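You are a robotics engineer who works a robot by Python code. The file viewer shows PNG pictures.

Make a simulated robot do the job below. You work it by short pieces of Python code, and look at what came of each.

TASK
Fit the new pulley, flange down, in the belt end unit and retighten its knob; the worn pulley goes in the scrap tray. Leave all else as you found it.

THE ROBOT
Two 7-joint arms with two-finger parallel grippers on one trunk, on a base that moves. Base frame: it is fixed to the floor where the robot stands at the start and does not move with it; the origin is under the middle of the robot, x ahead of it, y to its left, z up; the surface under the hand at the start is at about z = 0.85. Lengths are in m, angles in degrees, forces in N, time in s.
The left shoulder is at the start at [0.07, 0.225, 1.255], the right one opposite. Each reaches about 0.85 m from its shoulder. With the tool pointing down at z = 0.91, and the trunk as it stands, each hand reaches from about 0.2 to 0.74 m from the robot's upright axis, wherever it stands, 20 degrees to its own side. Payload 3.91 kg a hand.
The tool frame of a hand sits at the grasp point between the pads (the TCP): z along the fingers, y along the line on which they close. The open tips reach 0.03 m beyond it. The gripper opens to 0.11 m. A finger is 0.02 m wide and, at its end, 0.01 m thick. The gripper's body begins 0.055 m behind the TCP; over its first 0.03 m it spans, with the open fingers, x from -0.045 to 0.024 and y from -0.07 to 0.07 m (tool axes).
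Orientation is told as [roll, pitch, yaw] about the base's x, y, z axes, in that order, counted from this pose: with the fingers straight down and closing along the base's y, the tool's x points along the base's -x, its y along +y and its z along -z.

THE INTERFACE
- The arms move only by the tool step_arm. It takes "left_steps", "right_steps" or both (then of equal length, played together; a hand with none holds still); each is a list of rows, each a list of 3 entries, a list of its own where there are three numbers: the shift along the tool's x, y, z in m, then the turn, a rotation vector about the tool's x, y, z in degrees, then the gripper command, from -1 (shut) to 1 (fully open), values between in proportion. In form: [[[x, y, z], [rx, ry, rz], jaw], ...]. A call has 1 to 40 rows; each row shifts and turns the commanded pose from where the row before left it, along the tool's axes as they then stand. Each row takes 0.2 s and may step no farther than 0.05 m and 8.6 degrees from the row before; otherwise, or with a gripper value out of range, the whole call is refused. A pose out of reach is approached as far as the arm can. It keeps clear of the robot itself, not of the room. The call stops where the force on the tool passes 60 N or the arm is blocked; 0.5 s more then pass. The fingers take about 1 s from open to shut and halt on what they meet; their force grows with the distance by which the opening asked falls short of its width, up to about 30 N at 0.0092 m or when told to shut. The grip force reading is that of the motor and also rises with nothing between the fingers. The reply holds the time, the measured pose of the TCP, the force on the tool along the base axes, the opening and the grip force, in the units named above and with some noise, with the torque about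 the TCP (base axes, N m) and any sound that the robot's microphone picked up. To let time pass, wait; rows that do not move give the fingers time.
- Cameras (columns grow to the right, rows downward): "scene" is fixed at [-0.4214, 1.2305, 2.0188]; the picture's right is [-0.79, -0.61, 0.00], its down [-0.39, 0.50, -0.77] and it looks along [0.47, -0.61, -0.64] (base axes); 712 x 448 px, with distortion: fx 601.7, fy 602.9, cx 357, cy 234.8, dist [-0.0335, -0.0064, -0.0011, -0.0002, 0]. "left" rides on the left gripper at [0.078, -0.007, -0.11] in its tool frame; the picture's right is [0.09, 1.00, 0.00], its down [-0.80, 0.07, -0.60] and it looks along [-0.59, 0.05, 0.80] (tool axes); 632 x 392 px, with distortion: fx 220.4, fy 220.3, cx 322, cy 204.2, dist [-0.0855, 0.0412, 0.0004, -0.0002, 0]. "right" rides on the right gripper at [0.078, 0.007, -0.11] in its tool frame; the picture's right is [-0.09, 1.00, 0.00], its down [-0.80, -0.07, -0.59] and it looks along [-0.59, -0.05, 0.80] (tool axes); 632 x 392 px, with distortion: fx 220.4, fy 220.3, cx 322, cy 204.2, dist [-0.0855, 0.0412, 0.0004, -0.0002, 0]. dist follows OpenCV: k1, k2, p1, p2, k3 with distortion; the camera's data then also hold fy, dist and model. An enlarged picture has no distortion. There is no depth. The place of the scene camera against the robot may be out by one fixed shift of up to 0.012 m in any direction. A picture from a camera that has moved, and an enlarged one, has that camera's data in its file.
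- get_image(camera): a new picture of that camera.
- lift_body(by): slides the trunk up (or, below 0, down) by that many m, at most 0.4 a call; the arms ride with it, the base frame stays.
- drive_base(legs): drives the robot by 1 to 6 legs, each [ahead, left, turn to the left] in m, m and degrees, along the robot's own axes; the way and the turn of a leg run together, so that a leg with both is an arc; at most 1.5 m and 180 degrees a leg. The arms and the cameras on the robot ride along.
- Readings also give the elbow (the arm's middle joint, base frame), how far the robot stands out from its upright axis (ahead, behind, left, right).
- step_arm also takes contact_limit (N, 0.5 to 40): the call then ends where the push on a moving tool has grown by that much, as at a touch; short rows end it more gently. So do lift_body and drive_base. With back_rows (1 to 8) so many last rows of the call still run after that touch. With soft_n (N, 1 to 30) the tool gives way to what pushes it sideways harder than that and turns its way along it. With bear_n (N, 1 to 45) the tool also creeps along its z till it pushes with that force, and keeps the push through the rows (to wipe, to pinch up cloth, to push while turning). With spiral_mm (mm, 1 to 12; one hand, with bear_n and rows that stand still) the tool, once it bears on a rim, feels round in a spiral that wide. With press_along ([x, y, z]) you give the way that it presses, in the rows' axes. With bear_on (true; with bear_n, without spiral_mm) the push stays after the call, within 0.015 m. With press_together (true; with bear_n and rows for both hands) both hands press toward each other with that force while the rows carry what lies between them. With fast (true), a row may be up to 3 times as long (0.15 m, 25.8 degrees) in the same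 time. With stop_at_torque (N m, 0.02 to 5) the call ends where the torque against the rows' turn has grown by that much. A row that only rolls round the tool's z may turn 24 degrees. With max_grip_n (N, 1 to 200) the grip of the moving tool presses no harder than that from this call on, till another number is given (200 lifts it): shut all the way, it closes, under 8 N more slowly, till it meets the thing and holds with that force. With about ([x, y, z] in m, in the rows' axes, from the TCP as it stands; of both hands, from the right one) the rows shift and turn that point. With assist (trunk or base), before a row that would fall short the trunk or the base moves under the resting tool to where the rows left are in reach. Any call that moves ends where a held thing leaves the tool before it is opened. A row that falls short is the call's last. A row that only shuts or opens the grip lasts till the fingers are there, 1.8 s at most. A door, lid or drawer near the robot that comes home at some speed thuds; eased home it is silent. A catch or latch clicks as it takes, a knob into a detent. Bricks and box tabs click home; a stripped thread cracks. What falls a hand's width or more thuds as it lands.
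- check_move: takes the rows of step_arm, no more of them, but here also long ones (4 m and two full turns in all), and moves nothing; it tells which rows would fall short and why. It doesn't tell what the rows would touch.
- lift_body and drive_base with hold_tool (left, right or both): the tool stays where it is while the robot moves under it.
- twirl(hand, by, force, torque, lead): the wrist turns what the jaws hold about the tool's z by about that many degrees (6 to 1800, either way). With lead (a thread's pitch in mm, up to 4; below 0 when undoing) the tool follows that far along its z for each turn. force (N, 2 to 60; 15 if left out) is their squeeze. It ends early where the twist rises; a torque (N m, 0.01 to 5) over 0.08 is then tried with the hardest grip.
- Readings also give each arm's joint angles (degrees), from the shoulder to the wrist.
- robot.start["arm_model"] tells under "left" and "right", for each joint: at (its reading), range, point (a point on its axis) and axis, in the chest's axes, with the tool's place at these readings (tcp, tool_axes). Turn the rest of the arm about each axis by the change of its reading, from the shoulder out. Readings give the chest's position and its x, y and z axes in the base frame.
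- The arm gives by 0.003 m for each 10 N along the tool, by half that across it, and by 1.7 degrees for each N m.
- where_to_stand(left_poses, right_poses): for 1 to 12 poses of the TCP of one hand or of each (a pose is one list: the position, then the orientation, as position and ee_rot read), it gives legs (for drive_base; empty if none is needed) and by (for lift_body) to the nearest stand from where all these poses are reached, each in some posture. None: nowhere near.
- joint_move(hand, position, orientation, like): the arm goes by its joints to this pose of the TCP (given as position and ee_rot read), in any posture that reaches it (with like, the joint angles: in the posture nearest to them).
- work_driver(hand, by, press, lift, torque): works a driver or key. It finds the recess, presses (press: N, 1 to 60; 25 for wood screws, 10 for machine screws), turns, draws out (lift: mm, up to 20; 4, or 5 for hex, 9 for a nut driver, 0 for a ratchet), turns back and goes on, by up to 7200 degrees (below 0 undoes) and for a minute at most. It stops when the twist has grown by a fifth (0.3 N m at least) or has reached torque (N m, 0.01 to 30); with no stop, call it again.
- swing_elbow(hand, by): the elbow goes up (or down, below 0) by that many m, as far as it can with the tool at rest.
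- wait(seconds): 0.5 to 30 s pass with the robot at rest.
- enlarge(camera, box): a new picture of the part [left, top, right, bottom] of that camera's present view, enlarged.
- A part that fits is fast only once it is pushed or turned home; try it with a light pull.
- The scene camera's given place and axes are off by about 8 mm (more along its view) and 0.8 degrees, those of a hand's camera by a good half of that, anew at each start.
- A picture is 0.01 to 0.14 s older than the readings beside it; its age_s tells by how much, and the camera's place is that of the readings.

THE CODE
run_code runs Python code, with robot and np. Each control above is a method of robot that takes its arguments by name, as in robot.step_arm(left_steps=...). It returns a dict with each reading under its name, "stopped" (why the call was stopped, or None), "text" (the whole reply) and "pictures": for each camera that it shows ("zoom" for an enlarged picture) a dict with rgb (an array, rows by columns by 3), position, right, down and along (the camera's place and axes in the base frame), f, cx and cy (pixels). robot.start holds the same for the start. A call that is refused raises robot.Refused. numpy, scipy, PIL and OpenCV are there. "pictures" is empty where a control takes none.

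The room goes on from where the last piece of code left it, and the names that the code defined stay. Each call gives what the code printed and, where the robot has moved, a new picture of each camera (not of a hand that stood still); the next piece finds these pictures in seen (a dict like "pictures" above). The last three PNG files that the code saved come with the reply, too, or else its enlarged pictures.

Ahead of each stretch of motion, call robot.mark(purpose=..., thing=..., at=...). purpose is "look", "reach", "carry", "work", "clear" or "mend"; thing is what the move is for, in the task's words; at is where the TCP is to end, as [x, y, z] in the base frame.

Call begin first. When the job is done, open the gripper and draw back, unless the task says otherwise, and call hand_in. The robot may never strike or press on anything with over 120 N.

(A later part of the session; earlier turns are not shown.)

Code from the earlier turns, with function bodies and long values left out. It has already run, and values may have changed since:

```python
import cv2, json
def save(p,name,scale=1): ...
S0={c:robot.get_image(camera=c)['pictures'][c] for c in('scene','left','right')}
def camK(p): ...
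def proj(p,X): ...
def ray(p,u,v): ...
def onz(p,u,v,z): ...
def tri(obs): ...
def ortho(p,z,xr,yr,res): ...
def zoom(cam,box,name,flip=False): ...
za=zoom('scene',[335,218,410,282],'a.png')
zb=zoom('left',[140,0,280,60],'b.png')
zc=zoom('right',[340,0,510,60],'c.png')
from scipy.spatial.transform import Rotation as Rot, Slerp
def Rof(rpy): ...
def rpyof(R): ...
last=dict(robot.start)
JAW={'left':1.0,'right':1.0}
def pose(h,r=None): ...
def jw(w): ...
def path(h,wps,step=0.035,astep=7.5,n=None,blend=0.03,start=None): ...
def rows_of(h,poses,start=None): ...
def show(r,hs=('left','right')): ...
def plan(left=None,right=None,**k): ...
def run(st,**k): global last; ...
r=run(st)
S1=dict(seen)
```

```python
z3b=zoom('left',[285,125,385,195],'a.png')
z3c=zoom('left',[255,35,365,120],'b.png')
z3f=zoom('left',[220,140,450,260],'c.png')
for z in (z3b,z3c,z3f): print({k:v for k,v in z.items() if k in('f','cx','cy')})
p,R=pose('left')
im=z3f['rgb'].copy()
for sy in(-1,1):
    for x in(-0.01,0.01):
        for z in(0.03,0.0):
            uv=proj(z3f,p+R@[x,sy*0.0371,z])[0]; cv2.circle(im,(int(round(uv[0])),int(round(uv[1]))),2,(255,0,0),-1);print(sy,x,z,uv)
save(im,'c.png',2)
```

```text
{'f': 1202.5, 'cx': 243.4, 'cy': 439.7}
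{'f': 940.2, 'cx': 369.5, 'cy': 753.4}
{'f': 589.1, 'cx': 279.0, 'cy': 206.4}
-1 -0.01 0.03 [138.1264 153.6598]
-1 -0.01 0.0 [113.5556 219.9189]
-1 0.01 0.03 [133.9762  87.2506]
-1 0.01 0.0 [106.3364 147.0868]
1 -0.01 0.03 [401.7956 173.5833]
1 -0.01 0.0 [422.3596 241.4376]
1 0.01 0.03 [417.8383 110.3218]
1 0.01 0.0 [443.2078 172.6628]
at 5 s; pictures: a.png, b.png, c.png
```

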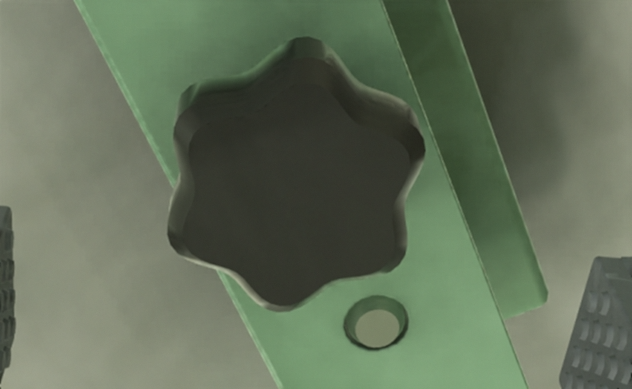

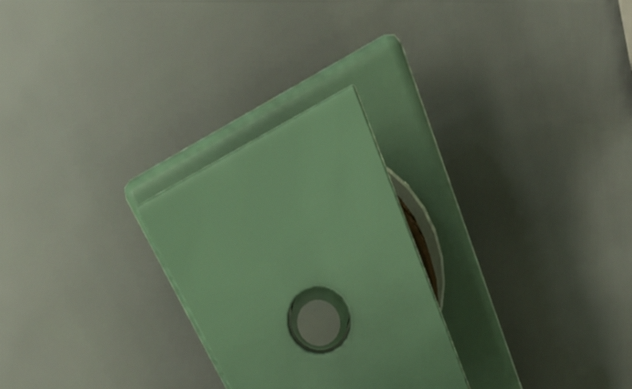

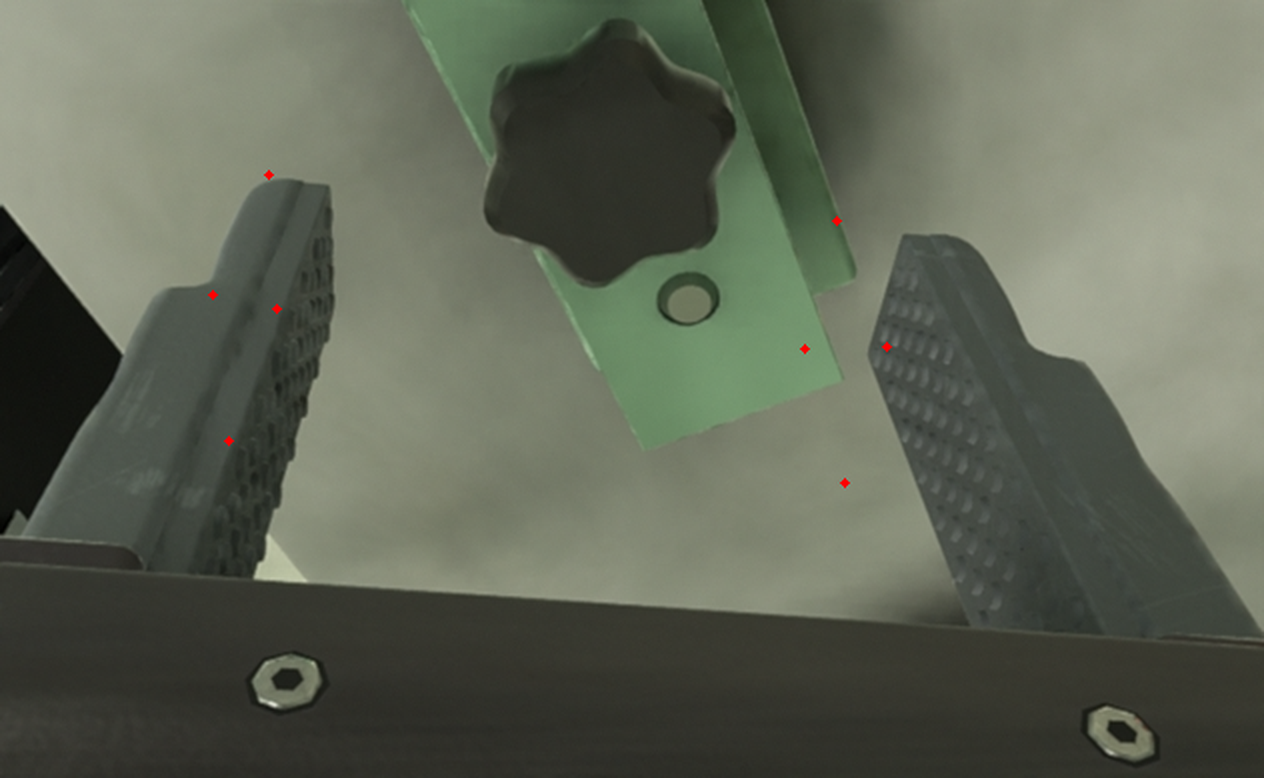

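```python
MNT={}
for h in('left','right'):
    ts=[];Rs=[]
    for rr,pp in((robot.start,robot.start['pictures'][h]),(r,r['pictures'][h])):
        p,R=pose(h,rr);K,d,Rc,t=camK(pp);ts.append(R.T@(t-p));Rs.append(Rc@R)
        print(h,ts[-1],Rs[-1].ravel())
    MNT[h]=(np.mean(ts,0),Rot.from_matrix(Rs).mean().as_matrix())
g=robot.get_image(camera='left');print(g.keys(),g['pictures']['left']['position'],r['pictures']['left']['position'])
zL=zoom('left',[190,140,500,290],'a.png');save(zL,'a.png',2)
zR1=zoom('right',[150,160,280,290],'b.png');save(zR1,'b.png',2)
zR2=zoom('right',[370,150,490,280],'c.png');save(zR2,'c.png',2)
```

```text
Traceback (most recent call last):
  File "code16", line 5, in <module>
    for rr,pp in((robot.start,robot.start['pictures'][h]),(r,r['pictures'][h])):
                                                             ~~~~~~~~~~~~~^^^
KeyError: 'left'
at 5 s; pictures: none, as the robot has not moved
```

```python
print(r['pictures'].keys())
MNT={}
for h in('left','right'):
    ts=[];Rs=[]
    for rr,pp in((robot.start,S0[h]),(last,S1[h])):
        p,R=pose(h,rr);K,d,Rc,t=camK(pp);ts.append(R.T@(t-p));Rs.append(Rc@R)
        print(h,ts[-1],Rs[-1].ravel())
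    MNT[h]=(np.mean(ts,0),Rot.from_matrix(Rs).mean().as_matrix())
g=robot.get_image(camera='left');print(g.keys(),g['pictures']['left']['position'],S1['left']['position']);print(g['text'])
zL=zoom('left',[190,140,500,290],'a.png');save(zL,'a.png',2)
zR1=zoom('right',[150,160,280,290],'b.png');save(zR1,'b.png',2)
zR2=zoom('right',[370,150,490,280],'c.png');save(zR2,'c.png',2)
```

```text
dict_keys([])
left [ 0.0769 -0.0078 -0.1107] [ 0.0893  0.996  -0.0015 -0.8005  0.0708 -0.595  -0.5926  0.0543  0.8036]
left [ 0.0784 -0.0055 -0.1101] [ 0.0882  0.9962  0.0012 -0.8011  0.0716 -0.5941 -0.5919  0.0514  0.8044]
right [ 0.0782  0.006  -0.1114] [-0.087   0.9962 -0.0008 -0.8019 -0.0705 -0.5934 -0.5912 -0.051   0.8049]
right [ 0.077   0.0078 -0.1122] [-0.0876  0.9961  0.0004 -0.8015 -0.0703 -0.594  -0.5916 -0.0524  0.8046]
dict_keys(['stopped', 'text', 'taken', 'pictures']) [0.3534 0.2505 1.1405] [0.3534 0.2505 1.1405]
taken
at 5 s; pictures: a.png, b.png, c.png
```

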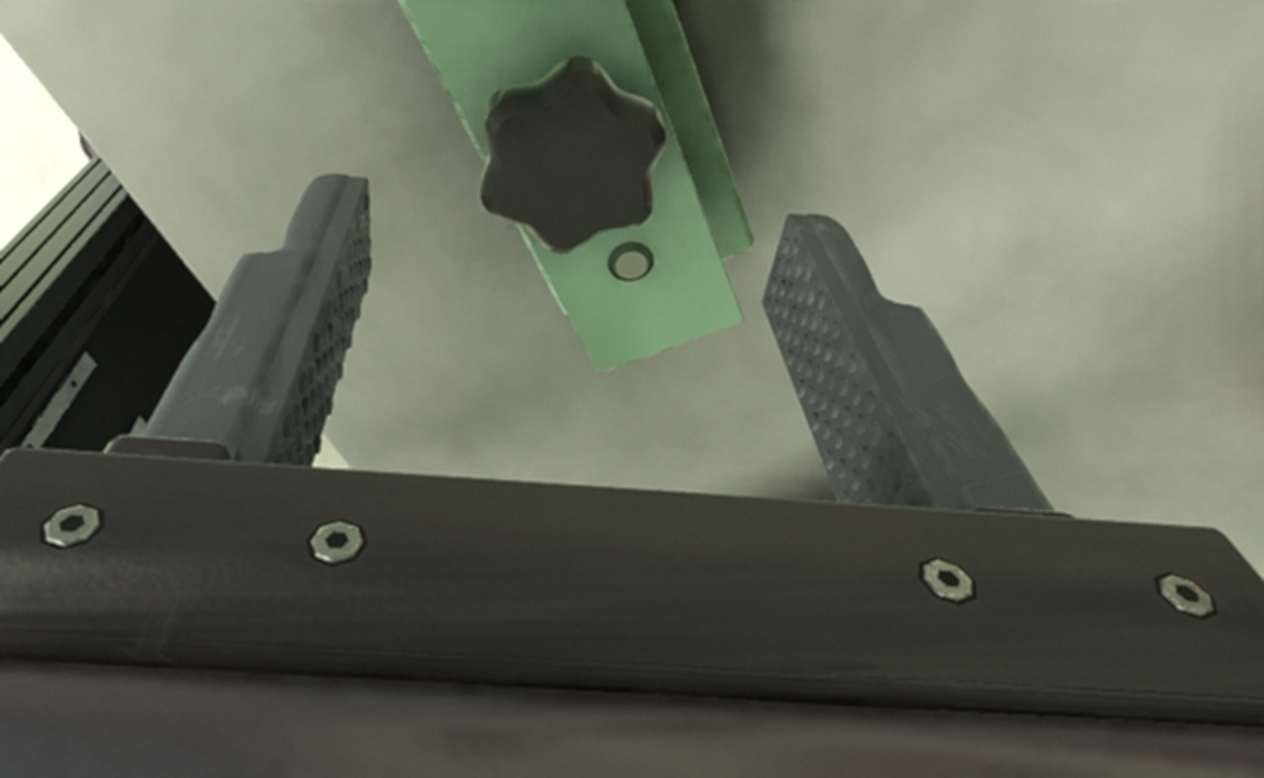

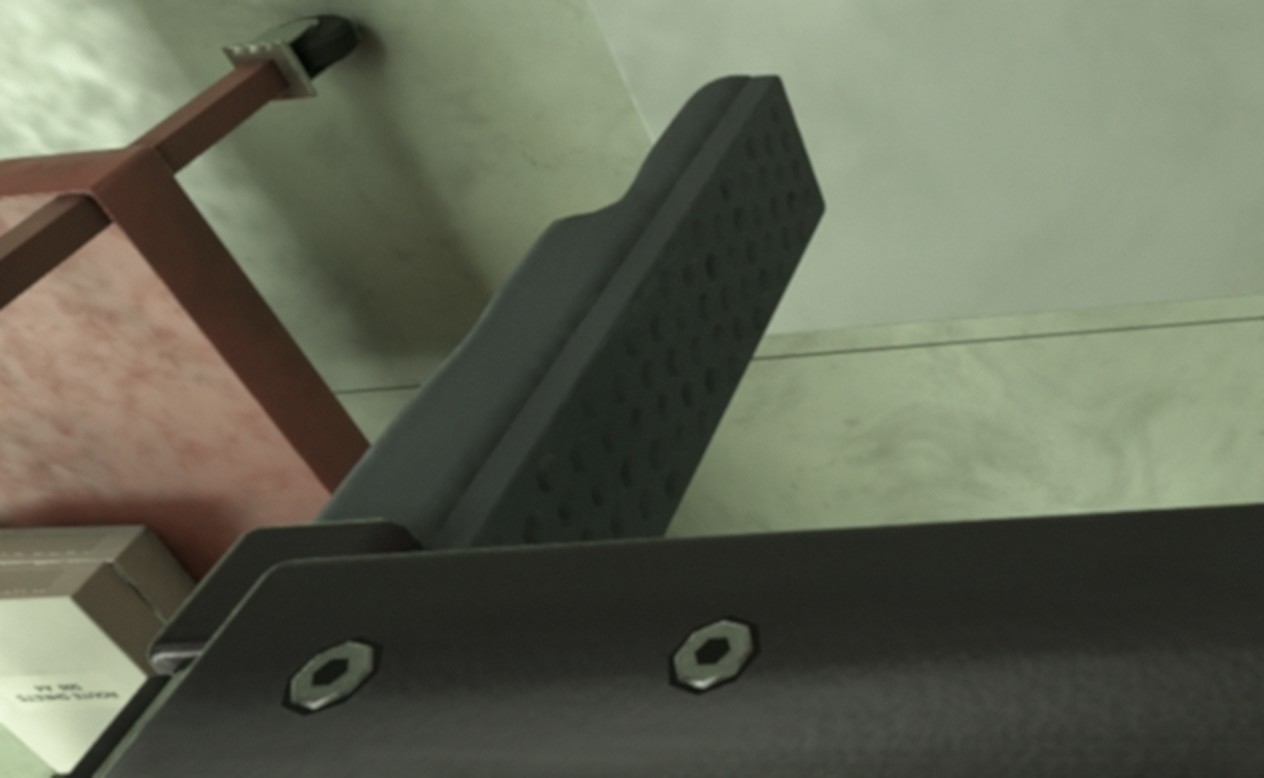

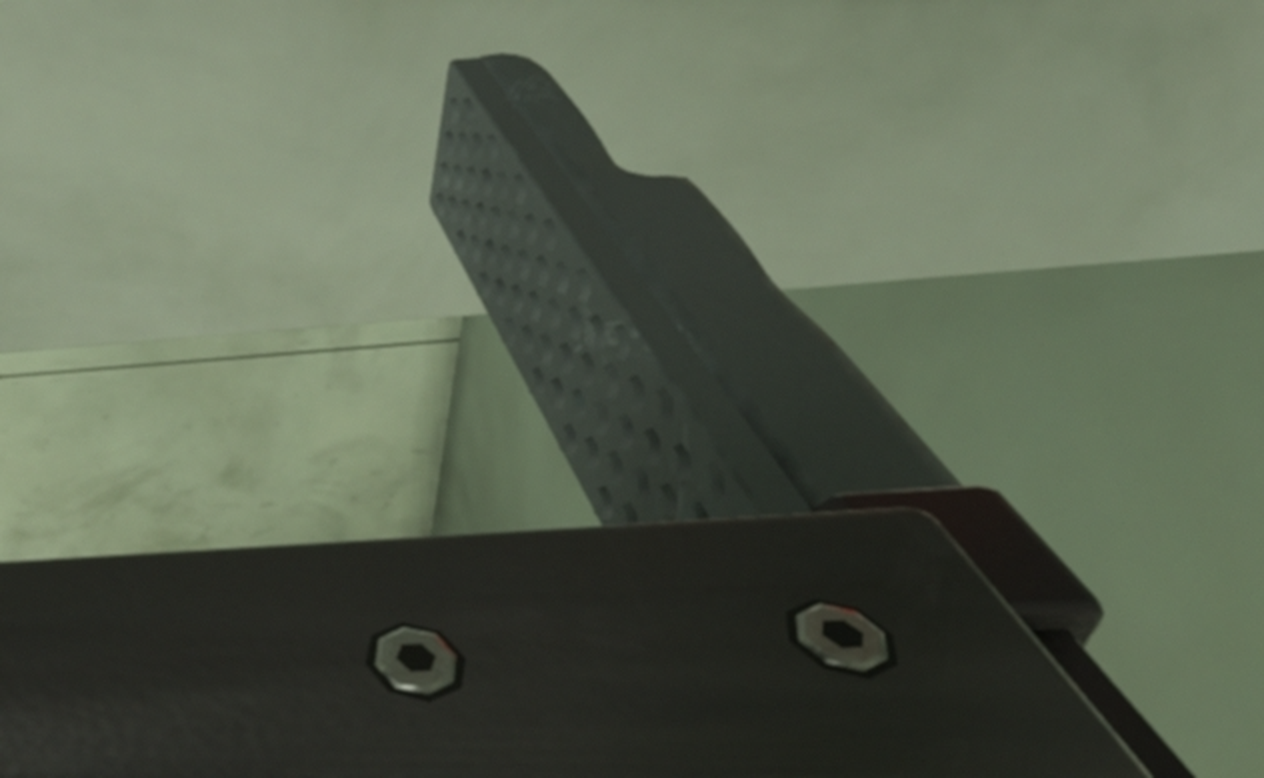

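```python
def crops(items,name,half=12,sc=10,cols=5):
    tiles=[]
    for p,u,v in items:
        u=int(round(u));v=int(round(v))
        im=cv2.copyMakeBorder(p['rgb'],half,half,half,half,cv2.BORDER_CONSTANT)[v:v+2*half+1,u:u+2*half+1]
        t=cv2.resize(im,None,fx=sc,fy=sc,interpolation=cv2.INTER_CUBIC)
        for a in range(-10,11,5):
            for b in range(-10,11,5):
                cv2.circle(t,(int((half+a+.5)*sc),int((half+b+.5)*sc)),2 if a==b==0 else 1,(0,0,255) if (a or b) else (255,0,255),-1)
        cv2.putText(t,f'{u},{v}',(2,12),0,0.45,(255,255,0),1);tiles.append(t)
    while len(tiles)%cols: tiles.append(tiles[0]*0)
    save(np.vstack([np.hstack(tiles[i:i+cols]) for i in range(0,len(tiles),cols)]),name)
L0,Rr0,L1,Rr1=S0['left'],S0['right'],S1['left'],S1['right']
crops([(L0,254,161),(L0,255,185),(L0,409,174),(L0,403,197),(L0,251,71),(L0,446,88),(L0,482,218),(L0,129,146),(L0,196,141),(L0,207,191),
(Rr0,264,190),(Rr0,345,177),(Rr0,350,227),(Rr0,280,234),(Rr0,512,268),(Rr0,153,171),(Rr1,573,188),(L0,105,215),(L1,383,61),(Rr0,209,17)],'a.png')
zs2=zoom('scene',[280,130,460,243],'b.png');save(zs2,'b.png',2)
zR3=zoom('right',[190,30,350,130],'c.png')
```

```text
at 5 s; pictures: a.png, b.png, c.png
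```

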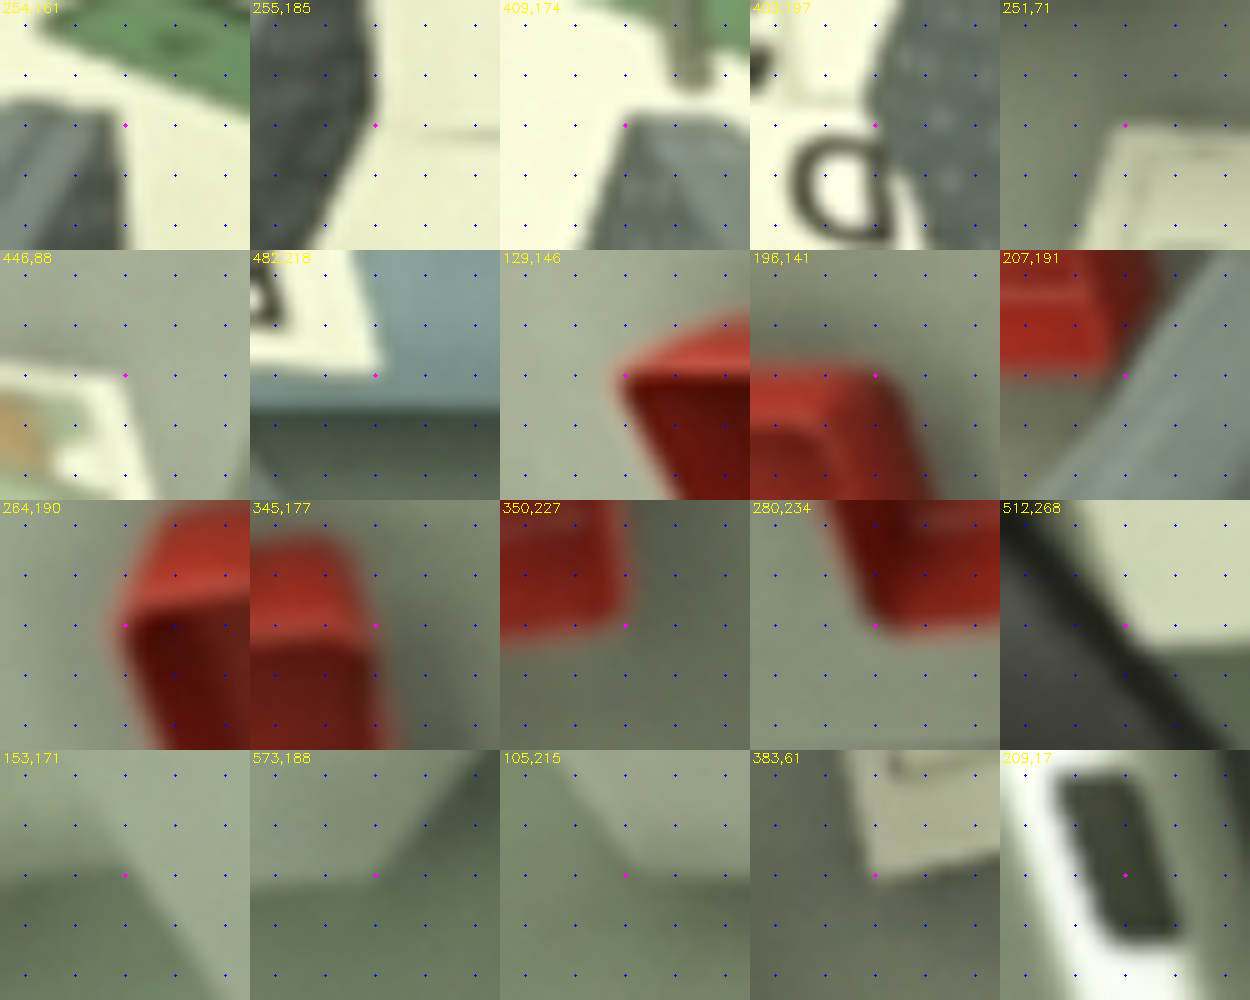

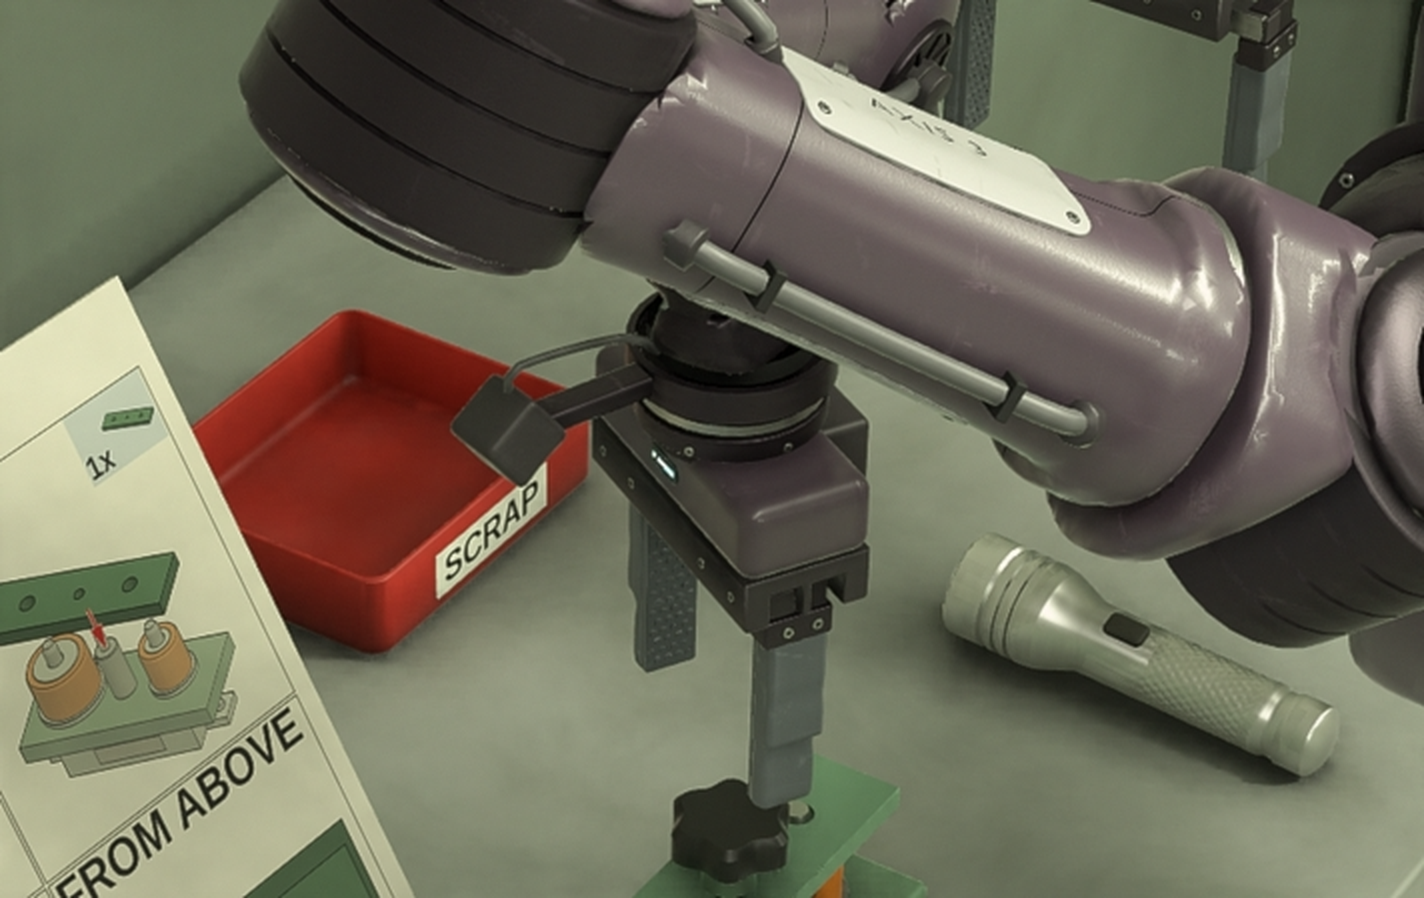

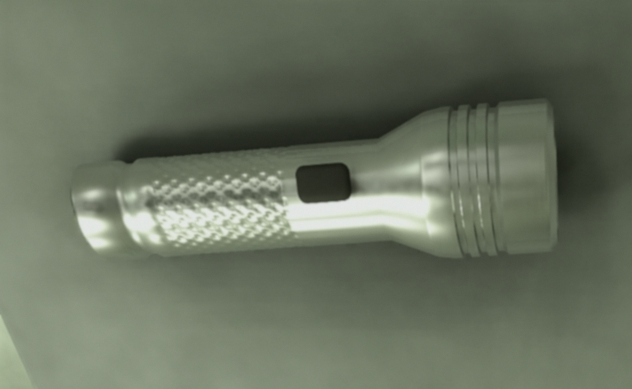

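```python
from scipy.optimize import least_squares
MNT['left']=(np.array([0.078,-0.007,-0.11]),MNT['left'][1]);MNT['right']=(np.array([0.078,0.007,-0.11]),MNT['right'][1])
Mr=np.array([[-0.0878,0.9961,0],[-0.8013,-0.0706,-0.5941],[-0.5918,-0.0522,0.8044]]);Mr=Rot.from_matrix(Mr).as_matrix()
Ml=Mr*np.array([[-1,1,-1],[1,-1,1],[1,-1,1]])
MNT['left']=(MNT['left'][0],Ml);MNT['right']=(MNT['right'][0],Mr)
OBS=[] # cam, view, pic, name, u,v, sigma(raw px)
def ob(cam,view,p,lst,sc=1,sig=0.35):
    for n,u,v in lst:
        u=(u+.5)/sc-.5;v=(v+.5)/sc-.5
        K,d,R,t=camK(p)
        xy=cv2.undistortPointsIter(np.array([[[u,v]]],float),K,d,None,None,(3,100,1e-9))[0,0]
        OBS.append(dict(cam=cam,view=(cam,view),R=Rot.from_matrix(R).as_matrix(),t=t,name=n,xy=xy,sig=sig/(601 if cam=='scene' else 220)))
def F(sx,sy,w): return ('F',sx,sy,w)
def SC(i,sy): return ('S',i,sy)
ob('scene',0,za,[('ss',416,99),('sb',291,221),('pfr',407,40),('pfl',194,251),('pnl',297,297),('pnr',506,80),('knob',355,104),('cardBR',120,274),('hb',291.5,226)])
ob('scene',0,zs2,[('btn',1127,628),('cardTR',118,277)],2)
ob('scene',0,S0['scene'],[('cardTL',176,243),('cardBL',235.5,347),('tabFR',333,140)],sig=1)
ob('left',0,zb,[('ss',151,108),('sb',412,118),('pfr',89,199),('pfl',521,210),('knob',241,101),('hs',155,115),('hb',415.5,121)])
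ob('left',0,L0,[(F(1,-1,.11),253,159.3),(F(-1,-1,.11),255,184),(F(1,1,.11),409,173),(F(-1,1,.11),401.7,195),('cardBR',250,71),('cardBL',445.5,88),('cardTL',483,217.7),('tabFR',106,214.7)],sig=0.6)
ob('right',0,zc,[('ss',186,66),('pfr',71,195),('pfl',618,86),('cardBR',347,338),('hs',184.5,68)])
ob('right',0,Rr0,[('btn',208.2,15.4)],sig=0.5)
ob('right',1,zR3,[('btn',323.5,183)])
ob('right',1,Rr1,[('tabFR',573,188)],sig=0.7)
ob('right',1,zR1,[(F(1,-1,.11),778,76),(F(-1,-1,.11),825,207),(SC(1,-1),331,676),(SC(0,-1),713,654)],2)
ob('right',1,zR2,[(F(1,1,.11),451,61),(F(-1,1,.11),430,202),(SC(0,1),416,661),(SC(1,1),841,637)],2)
ob('left',1,zL,[(SC(1,-1),72,526),(SC(0,-1),337,542),(SC(0,1),947,580),(SC(1,1),1185,595)],2)
ob('left',1,z3f,[(F(1,-1,.0742),329,185),(F(1,1,.0742),903,234),(F(-1,1,.0742),867,355),('pfr',843,379),('pnr',646,450)],2)
ob('left',1,z3b,[('ss',377,328),('hs',376.5,322.5),('knob',292,192)])
ob('left',1,z3c,[('sb',318.5,322),('hb',319,319.5),('pfl',353,86),('pnl',137,210)])
ob('left',1,L1,[('cardBR',382.6,61.8)],sig=0.5)
EXTRA=[]
def BA(verbose=True):
    global CAL,PT,VD,GP
    names=sorted({o['name'] for o in OBS if isinstance(o['name'],str)})
    views=sorted({o['view'] for o in OBS if o['cam']!='scene'},key=str)
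    X0=[]
    for n in names:
        A=np.eye(3)*1e-6;b=np.array([.3,.17,.9])*1e-6
        for o in OBS:
            if o['name']==n:
                w=o['R'].T@[*o['xy'],1];w/=np.linalg.norm(w);M=np.eye(3)-np.outer(w,w);A+=M;b+=M@o['t']
        X0.append(np.linalg.solve(A,b))
    cams=['scene','left','right']
    g0=np.array([0.01,0.03,0.0,0.024,0.027,0.05,-0.065]);gs=np.array([.0005,.0005,.0005,.003,.02,.02,.01])
    x0=np.concatenate([np.zeros(18),g0,np.zeros(6*len(views)),np.ravel(X0)])
    def unpack(x):
        C={c:x[6*i:6*i+6] for i,c in enumerate(cams)};g=x[18:25]
        V={v:x[25+6*i:31+6*i] for i,v in enumerate(views)}
        P=dict(zip(names,x[25+6*len(views):].reshape(-1,3)));return C,g,V,P
    def res(x):
        C,g,V,P=unpack(x);out=[]
        RC={c:Rot.from_rotvec(C[c][3:]).as_matrix() for c in C};RV={v:Rot.from_rotvec(V[v][3:]).as_matrix() for v in V}
        for o in OBS:
            n=o['name']
            if isinstance(n,str):
                Y=o['R']@(P[n]-o['t'])
                if o['cam']!='scene': Y=RV[o['view']]@(Y-V[o['view']][:3])
            else:
                T=np.array([n[1]*g[0],n[2]*(n[3]/2+g[2]),g[1]]) if n[0]=='F' else np.array([g[3],n[2]*g[4+n[1]],g[6]])
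                Y=MNT[o['cam']][1]@(T-MNT[o['cam']][0])
            Y=RC[o['cam']]@(Y-C[o['cam']][:3]);out+=list((Y[:2]/Y[2]-o['xy'])/o['sig'])
        for c in cams: out+=list(C[c][:3]/(0.009 if c=='scene' else 0.004))+list(C[c][3:]/np.radians(0.7 if c=='scene' else 0.4))
        out+=list((g-g0)/gs)
        for v in views: out+=list(V[v][:3]/0.0006)+list(V[v][3:]/np.radians(0.1))
        for f in EXTRA: out+=list(f(P))
        return np.array(out)
    s=least_squares(res,x0,x_scale=0.002,loss='soft_l1',f_scale=2)
    CAL,GP,VD,PT=unpack(s.x)
    sd=unpack(np.sqrt(np.diag(np.linalg.pinv(s.jac.T@s.jac))))
    if verbose:
        for c in cams: print(c,CAL[c][:3]*1000,np.degrees(CAL[c][3:]))
        print('g',GP,'cost',s.cost)
        for n in names: print(n,PT[n],(sd[3][n]*1000).round(1))
        for i,o in enumerate(OBS):
            e=np.hypot(*s.fun[2*i:2*i+2])
            if e>2.2: print('big',o['view'],o['name'],round(e,1))
def fix(p,cam):
    K,d,R,t=camK(p);R=Rot.from_matrix(R).as_matrix();q=dict(p)
    q['position']=t+R.T@CAL[cam][:3];R2=Rot.from_rotvec(CAL[cam][3:]).as_matrix()@R
    q['right'],q['down'],q['along']=R2;return q
EXTRA.append(lambda P:[(P[n][2]-P['hb'][2])/0.0004 for n in('hs','pfr','pfl','pnr','pnl')]+[(P['ss'][2]-P['sb'][2])/0.0003])
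BA()
```

```text
scene [-0.6829  3.2816 -1.1865] [ 0.0183 -0.4486  0.3839]
left [-6.8021 -0.1411  0.7685] [-0.4328 -0.0092  0.1816]
right [ 1.2335 -1.6951  6.6562] [ 0.114  -0.2323  0.1015]
g [ 0.0095  0.0299  0.0003  0.0236  0.0246  0.0449 -0.0637] cost 21.05790307783704
btn [ 0.3212 -0.0941  0.8831] [0.7 0.9 2.2]
cardBL [0.3978 0.6377 0.8532] [1.6 2.1 3.7]
cardBR [0.4073 0.2176 0.8522] [0.7 0.7 1.8]
cardTL [0.5486 0.6407 1.1137] [2.  2.6 2.7]
cardTR [0.267  0.5208 1.3803] [2.  2.  1.9]
hb [0.3216 0.2158 0.9239] [0.6 0.6 1.4]
hs [0.3283 0.1237 0.924 ] [0.6 0.6 1.4]
knob [0.3246 0.1705 0.9552] [0.6 1.  2. ]
pfl [0.3429 0.2512 0.924 ] [0.6 0.6 1.4]
pfr [0.3545 0.0915 0.9238] [0.6 0.6 1.4]
pnl [0.295  0.2472 0.9238] [0.6 0.6 1.4]
pnr [0.3072 0.0877 0.9239] [0.7 0.9 1.4]
sb [0.3214 0.2157 0.9262] [0.6 0.6 1.4]
ss [0.3279 0.1235 0.9262] [0.6 0.6 1.4]
tabFR [ 0.8437 -0.2887  0.8514] [4.7 3.7 4.1]
big ('left', 0) ss 2.2
at 5 s; pictures: none, as the robot has not moved
```

```python
OBS[:]=[o for o in OBS if o['name']!='cardTR']
q=fix(z3b,'left')
L=np.array([onz(q,u,v,0.952) for u,v in[(304,62),(421,142),(400,266),(283,309),(170,240),(179,120)]])
c=L.mean(0);print(c,[(round(np.hypot(*(l-c)[:2]),4),round(np.degrees(np.arctan2((l-c)[1],(l-c)[0]))%60,1)) for l in L])
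def campose(h,p):
    K,d,Rc,t=camK(p);R=Rot.from_matrix(Rc).as_matrix().T@MNT[h][1];return t-R@MNT[h][0],R
def rpose(h,r): return np.array(r[h+'_position'],float),Rof(r[h+'_ee_rot'])
def mixp(a,b,k): return a[0]+k*(b[0]-a[0]),a[1]@Rot.from_rotvec(k*Rot.from_matrix(a[1].T@b[1]).as_rotvec()).as_matrix()
EST={h:mixp(rpose(h,last),campose(h,S1[h]),0.5) for h in('left','right')}
def pose(h,r=None): return rpose(h,r) if r else (EST[h][0].copy(),EST[h][1].copy())
def run(st,quiet=False,**k):
    global last
    r=robot.step_arm(**st,**k); last=r
    hs=[h for h in('left','right') if h+'_steps' in st]
    for h in('left','right'):
        p,R=pose(h)
        if h in hs:
            JAW[h]=st[h+'_steps'][-1][2]
            for d,w,j in st[h+'_steps']: p=p+R@np.array(d,float);R=R@Rot.from_rotvec(w,degrees=True).as_matrix()
        m=rpose(h,r)
        off=np.linalg.norm(m[0]-p)>0.003 or Rot.from_matrix(R.T@m[1]).magnitude()>0.012
        EST[h]=m if (off or (h in hs and (r['stopped'] or 'soft_n' in k or 'bear_n' in k))) else mixp((p,R),m,0.4)
    if not quiet: show(r,hs)
    return r
def sync(r):
    global last
    last=r
    for h in('left','right'): EST[h]=rpose(h,r)
    show(r);return r
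print(EST['left'][0],rpyof(EST['left'][1]))
KN=np.array([0.3248,0.1697,0.962])
robot.mark(purpose='reach',thing='knob of the belt end unit',at=KN.tolist())
r=run(plan(left=[(KN,[0,0,-115.5],jw(0.058))],step=0.02))
```

```text
[0.325  0.1691 0.952 ] [(np.float64(0.0224), np.float64(6.6)), (np.float64(0.0227), np.float64(3.5)), (np.float64(0.0234), np.float64(4.2)), (np.float64(0.0223), np.float64(6.5)), (np.float64(0.0227), np.float64(1.9)), (np.float64(0.0228), np.float64(5.2))]
[0.3256 0.1769 1.0306] [   0.1645   -0.1029 -115.4904]
t 5.8 stopped: None
  left [0.3236, 0.1677, 0.9615] [-0.2, 0.4, -115.5] F [0.2, -0.2, 0.1] T [0.01, 0.0, 0.03] w 0.0582 g 0.0 q [-53.1, 142.3, 42.9, 137.1, -55.0, 4.2, 63.2] elb [0.2725, 0.3959, 1.3901]
  >> left joints allow a turn about the tool's z of: [230.0, -110.0]
at 6 s; pictures: scene, left
```

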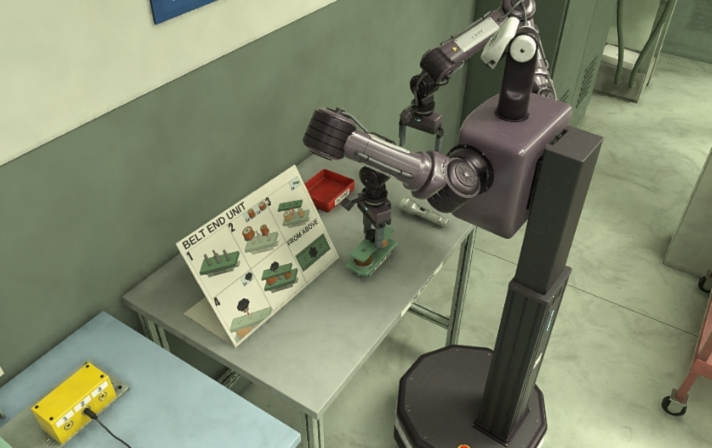

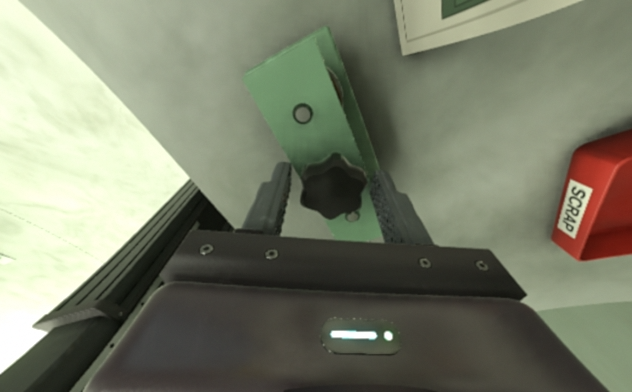

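```python
L2=seen['left'];print(campose('left',L2)[0],rpyof(campose('left',L2)[1]),EST['left'][0])
y1=zoom('left',[270,145,400,228],'a.png');save(y1,'a.png',2)
y2=zoom('left',[235,20,415,132],'b.png');save(y2,'b.png',2)
for n in('ss','hs','knob'): print(n,proj(fix(y1,'left'),PT[n])*2)
for n in('sb','hb','pfl','pnl','cardBR'): print(n,proj(fix(y2,'left'),PT[n])*2)
y3=zoom('scene',[335,218,425,275],'c.png')
```

```text
[0.3231 0.1661 0.9625] [  -0.1285    0.3037 -115.5064] [0.3243 0.1689 0.9618]
ss [[797.5038 652.293 ]]
hs [[798.5751 634.945 ]]
knob [[610.5336 420.4046]]
sb [[488.7412 629.6225]]
hb [[491.8583 622.2972]]
pfl [[562.0086  83.7643]]
pnl [[ 77.558  378.6166]]
cardBR [[1158.8669  223.8803]]
at 6 s; pictures: a.png, b.png, c.png
```

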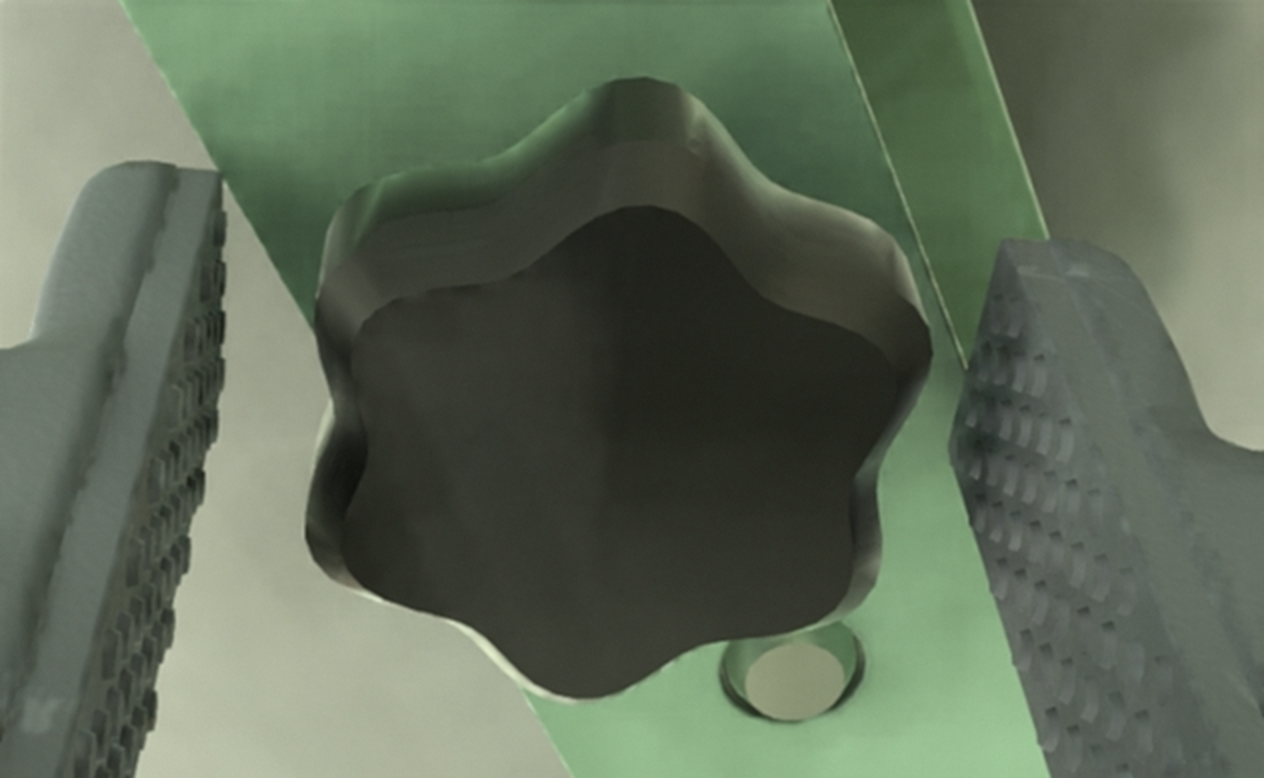

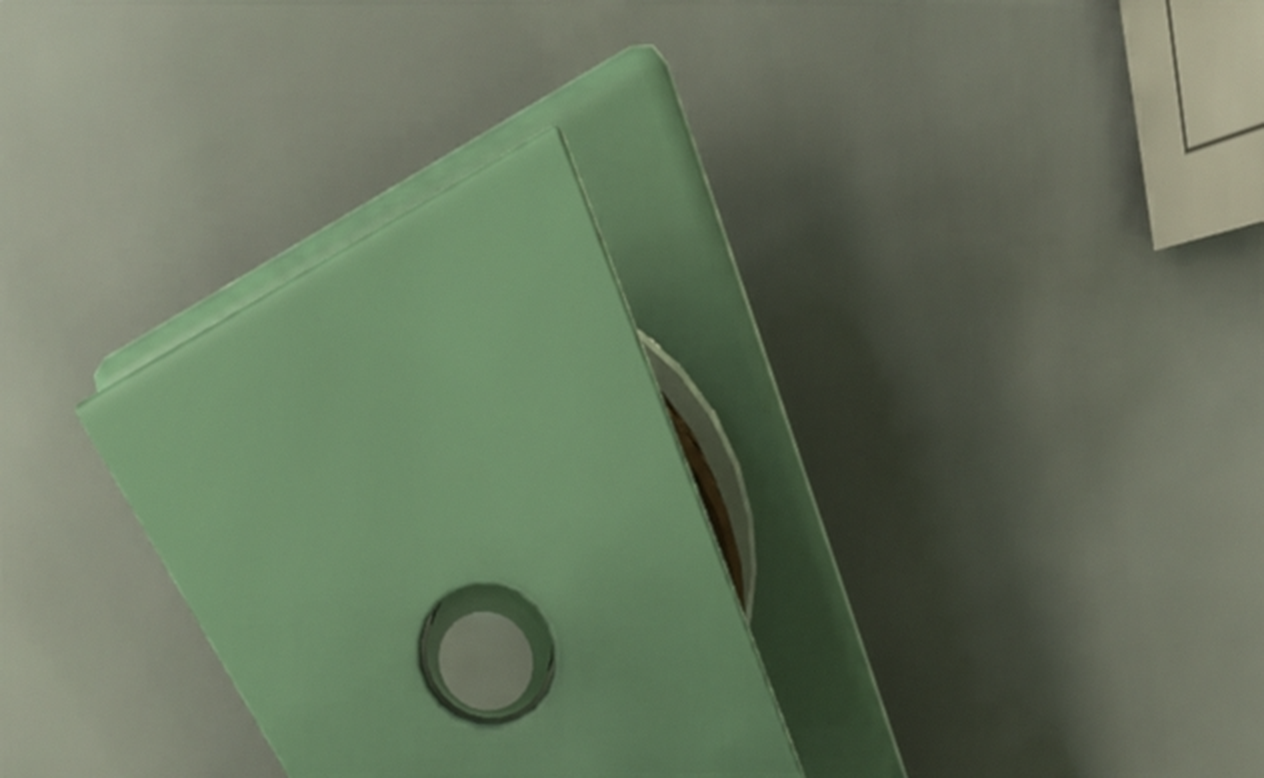

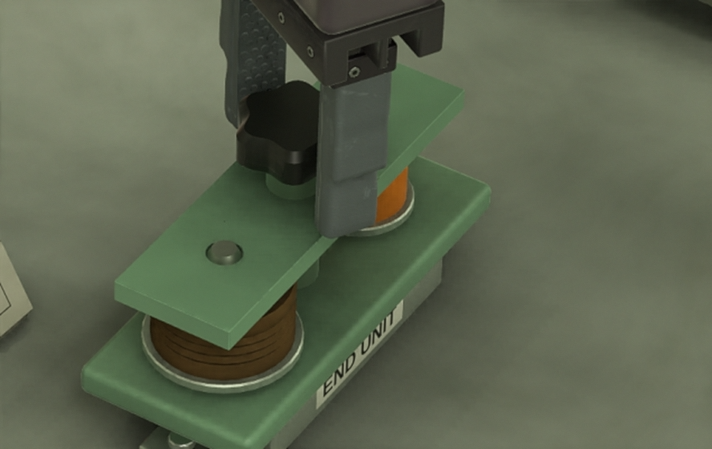

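```python
ob('left',2,y1,[('ss',795,680),('hs',792.5,668),('knob',608,462),(F(1,-1,.0582),221,172),(F(1,1,.0582),1002,239),(F(-1,1,.0582),948,445)],2,0.25)
ob('left',2,y2,[('sb',485.5,661),('hb',486.5,654),('pfl',559,128),('pnl',76,409),('cardBR',1154,250)],2,0.25)
import inspect
VS=0.0011
def BA(verbose=True,cams=('scene','left','right')):
    global CAL,PT,VD,GP
    names=sorted({o['name'] for o in OBS if isinstance(o['name'],str)})
    views=sorted({o['view'] for o in OBS if o['cam']!='scene'},key=str)
    X0=[]
    for n in names:
        A=np.eye(3)*1e-6;b=np.array([.3,.17,.9])*1e-6
        for o in OBS:
            if o['name']==n:
                w=o['R'].T@[*o['xy'],1];w/=np.linalg.norm(w);M=np.eye(3)-np.outer(w,w);A+=M;b+=M@o['t']
        X0.append(np.linalg.solve(A,b))
    g0=np.array([0.01,0.03,0.0,0.024,0.027,0.05,-0.065]);gs=np.array([.0005,.0005,.0005,.003,.02,.02,.01])
    x0=np.concatenate([np.zeros(18),g0,np.zeros(6*len(views)),np.ravel(X0)])
    def unpack(x):
        C={c:x[6*i:6*i+6] for i,c in enumerate(cams)};g=x[18:25]
        V={v:x[25+6*i:31+6*i] for i,v in enumerate(views)}
        P=dict(zip(names,x[25+6*len(views):].reshape(-1,3)));return C,g,V,P
    def res(x):
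        C,g,V,P=unpack(x);out=[]
        RC={c:Rot.from_rotvec(C[c][3:]).as_matrix() for c in C};RV={v:Rot.from_rotvec(V[v][3:]).as_matrix() for v in V}
        for o in OBS:
            n=o['name']
            if isinstance(n,str):
                Y=o['R']@(P[n]-o['t'])
                if o['cam']!='scene': Y=RV[o['view']]@(Y-V[o['view']][:3])
            else:
                T=np.array([n[1]*g[0],n[2]*(n[3]/2+g[2]),g[1]]) if n[0]=='F' else np.array([g[3],n[2]*g[4+n[1]],g[6]])
                Y=MNT[o['cam']][1]@(T-MNT[o['cam']][0])
            Y=RC[o['cam']]@(Y-C[o['cam']][:3]);out+=list((Y[:2]/Y[2]-o['xy'])/o['sig'])
        for c in cams: out+=list(C[c][:3]/(0.009 if c=='scene' else 0.004))+list(C[c][3:]/np.radians(0.7 if c=='scene' else 0.4))
        out+=list((g-g0)/gs)
        for v in views: out+=list(V[v][:3]/VS)+list(V[v][3:]/np.radians(0.15))
        for f in EXTRA: out+=list(f(P))
        return np.array(out)
    s=least_squares(res,x0,x_scale=0.002,loss='soft_l1',f_scale=2)
    CAL,GP,VD,PT=unpack(s.x)
    sd=unpack(np.sqrt(np.diag(np.linalg.pinv(s.jac.T@s.jac))))
    if verbose:
        for c in cams: print(c,CAL[c][:3]*1000,np.degrees(CAL[c][3:]))
        print('g',GP,'cost',s.cost)
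        for n in names: print(n,PT[n],(sd[3][n]*1000).round(1))
        for i,o in enumerate(OBS):
            e=np.hypot(*s.fun[2*i:2*i+2])
            if e>2.2: print('big',o['view'],o['name'],round(e,1))
EXTRA.append(lambda P:(P['knob']-(P['ss']+P['sb'])/2)[:2]/0.0003)
BA()
def tcam(p,h):
    q=dict(p);t,M=MNT[h];q['position']=t+M.T@CAL[h][:3]
    q['right'],q['down'],q['along']=Rot.from_rotvec(CAL[h][3:]).as_matrix()@M;return q
def viewpose(view):
    o=[o for o in OBS if o['view']==view][0];h=view[0]
    Rc=Rot.from_rotvec(VD[view][3:]).as_matrix()@o['R'];t=o['t']+o['R'].T@VD[view][:3]
    R=Rc.T@MNT[h][1];return t-R@MNT[h][0],R
p,R=viewpose(('left',2));print('tool',p,rpyof(R),'knob in tool',R.T@(PT['knob']-p),'plate',R.T@((PT['hb']+PT['hs'])/2-p))
```

```text
scene [0.9644 2.5445 0.5414] [ 0.0118 -0.4168  0.3859]
left [-6.9717  0.0416  0.1384] [-0.4639 -0.0301  0.1978]
right [ 1.3285 -1.5204  6.0859] [ 0.0722 -0.2111  0.0965]
g [ 0.0095  0.0299  0.0005  0.0233  0.0249  0.0454 -0.0638] cost 25.598492260086374
btn [ 0.3209 -0.0937  0.8845] [0.9 1.3 2.4]
cardBL [0.3969 0.6367 0.8547] [1.7 2.3 3.8]
cardBR [0.4068 0.2172 0.8535] [0.8 0.8 1.9]
cardTL [0.5476 0.6397 1.1147] [2.2 2.7 2.7]
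hb [0.321  0.2153 0.9252] [0.7 0.7 1.5]
hs [0.3278 0.1232 0.9254] [0.7 0.8 1.5]
knob [0.3242 0.1693 0.9554] [0.7 0.8 1.5]
pfl [0.3423 0.2505 0.9252] [0.7 0.8 1.5]
pfr [0.354  0.0913 0.9251] [0.7 0.8 1.5]
pnl [0.2947 0.247  0.9251] [0.7 0.8 1.5]
pnr [0.3067 0.0874 0.9252] [0.8 1.1 1.5]
sb [0.3209 0.2152 0.9274] [0.7 0.7 1.5]
ss [0.3276 0.1232 0.9274] [0.7 0.8 1.5]
tabFR [ 0.8426 -0.2883  0.8523] [5.2 4.3 4.5]
big ('left', 0) ss 2.6
tool [0.3238 0.1675 0.9619] [  -0.1313    0.3484 -115.498 ] knob in tool [ 0.0017 -0.0004  0.0065] plate [ 0.0016 -0.0002  0.0366]
at 6 s; pictures: none, as the robot has not moved
```

```python
EST['left']=(p,R)
KN=np.array([0.3243,0.1693,0.962])
st=plan(left=[(KN,[0,0,-115.5],jw(0.05))]);print(st)
st['left_steps']+=[[[0,0,0],[0,0,0],-1]]*2
r=run(st)
if np.linalg.norm(r['left_contact_force'])<10:
    robot.mark(purpose='work',thing='knob: undo it',at=KN.tolist())
    for a in (1.5,2,3,5):
        r=run({'left_steps':[[[0,0,0],[0,0,-a],-1]]})
```

```text
{'left_steps': [[[0.001789155189398411, -0.0003451893326895364, -6.723124394038929e-05], [-0.1312688653099044, -0.34836374453809815, 0.0023961966384787037], -0.09090909090909083]]}
t 7.0 stopped: None
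  left [0.3244, 0.1705, 0.9622] [0.3, 0.0, -115.4] F [1.9, 1.4, 0.3] T [-0.25, -0.2, 0.05] w 0.0436 g 29.3 q [-52.6, 141.2, 42.3, 137.4, -54.8, 3.8, 62.4] elb [0.2698, 0.4015, 1.3906]
  >> left joints allow a turn about the tool's z of: [230.0, -110.0]
t 7.5 stopped: None
  left [0.3244, 0.1705, 0.9622] [0.3, 0.1, -114.0] F [0.3, 1.7, 2.3] T [-0.15, -0.23, -0.05] w 0.0436 g 30.0 q [-52.8, 141.2, 42.4, 137.2, -54.9, 3.9, 63.7] elb [0.2698, 0.4015, 1.3906]
  >> left joints allow a turn about the tool's z of: [230.0, -110.0]
t 8.0 stopped: None
  left [0.3244, 0.1705, 0.9622] [0.4, 0.1, -112.1] F [-1.0, 1.9, 2.0] T [-0.02, -0.12, -0.07] w 0.0436 g 29.5 q [-52.8, 141.1, 42.5, 137.2, -55.0, 3.8, 65.6] elb [0.2699, 0.4025, 1.3891]
  >> left joints allow a turn about the tool's z of: [230.0, -110.0]
t 8.4 stopped: None
  left [0.3244, 0.1705, 0.9622] [0.4, 0.0, -109.3] F [-1.4, 1.5, 2.4] T [-0.06, -0.01, -0.08] w 0.0436 g 29.5 q [-53.0, 141.1, 42.7, 137.2, -55.1, 3.8, 68.5] elb [0.2695, 0.4038, 1.3868]
  >> left joints allow a turn about the tool's z of: [240.0, -100.0]
t 8.9 stopped: None
  left [0.3244, 0.1705, 0.9622] [0.3, 0.0, -104.1] F [-1.0, 1.6, 1.3] T [-0.04, -0.02, -0.07] w 0.0436 g 29.6 q [-53.2, 140.9, 42.9, 137.2, -55.4, 3.7, 73.6] elb [0.2736, 0.405, 1.3881]
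  >> left joints allow a turn about the tool's z of: [240.0, -100.0]
at 9 s; pictures: scene, left
```

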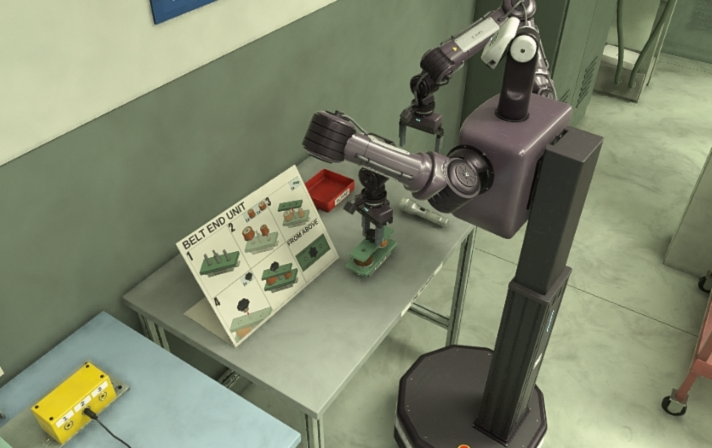

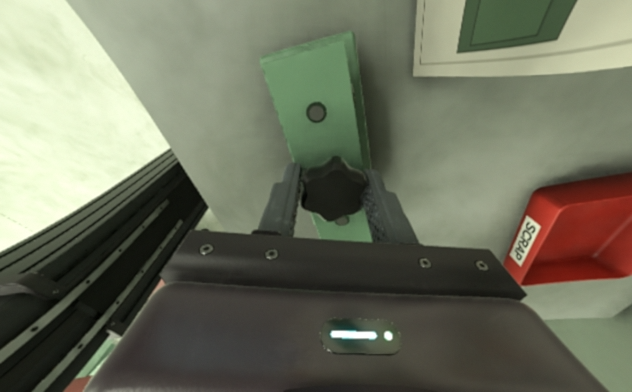

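```python
def turn(a,lead=1.25,jaw=-1,per=20,h='left',**k):
    n=int(np.ceil(abs(a)/per))
    return run({h+'_steps':[[[0,0,lead*1e-3*a/360/n],[0,0,a/n],jaw]]*n},**k)
PAN=[]
def snap(h='left'):
    return robot.get_image(camera=h)['pictures'][h]
r=turn(-92)
PAN.append((rpyof(EST['left'][1]),snap(),zoom('left',[200,100,470,268],'a.png')))
st={'left_steps':[[[0,0,0],[0,0,0],jw(0.056)]]+[[[0,0,0],[0,0,22],jw(0.056)]]*5+[[[0,0,0],[0,0,10],jw(0.056)]]}
r=run(st)
PAN.append((rpyof(EST['left'][1]),snap(),None))
z=zoom('left',[0,220,277,392],'b.png',True)
```

```text
t 10.3 stopped: None
  left [0.3243, 0.1703, 0.9626] [0.4, 0.0, -12.0] F [-1.4, 0.9, 2.4] T [0.36, -0.08, 0.01] w 0.0436 g 30.1 q [-58.8, 137.3, 49.4, 136.6, -61.9, 2.7, 164.6] elb [0.2734, 0.4161, 1.3645]
  >> left joints allow a turn about the tool's z of: [330.0, -10.0]
t 12.7 stopped: None
  left [0.3238, 0.1698, 0.9633] [0.0, 0.0, -132.2] F [0.0, -0.5, -0.4] T [0.04, 0.02, 0.06] w 0.0557 g 0.1 q [-52.1, 142.1, 41.7, 137.0, -54.1, 4.6, 45.9] elb [0.2738, 0.3978, 1.3926]
  >> left joints allow a turn about the tool's z of: [210.0, -130.0]
at 13 s; pictures: scene, left, a.png, b.png
```

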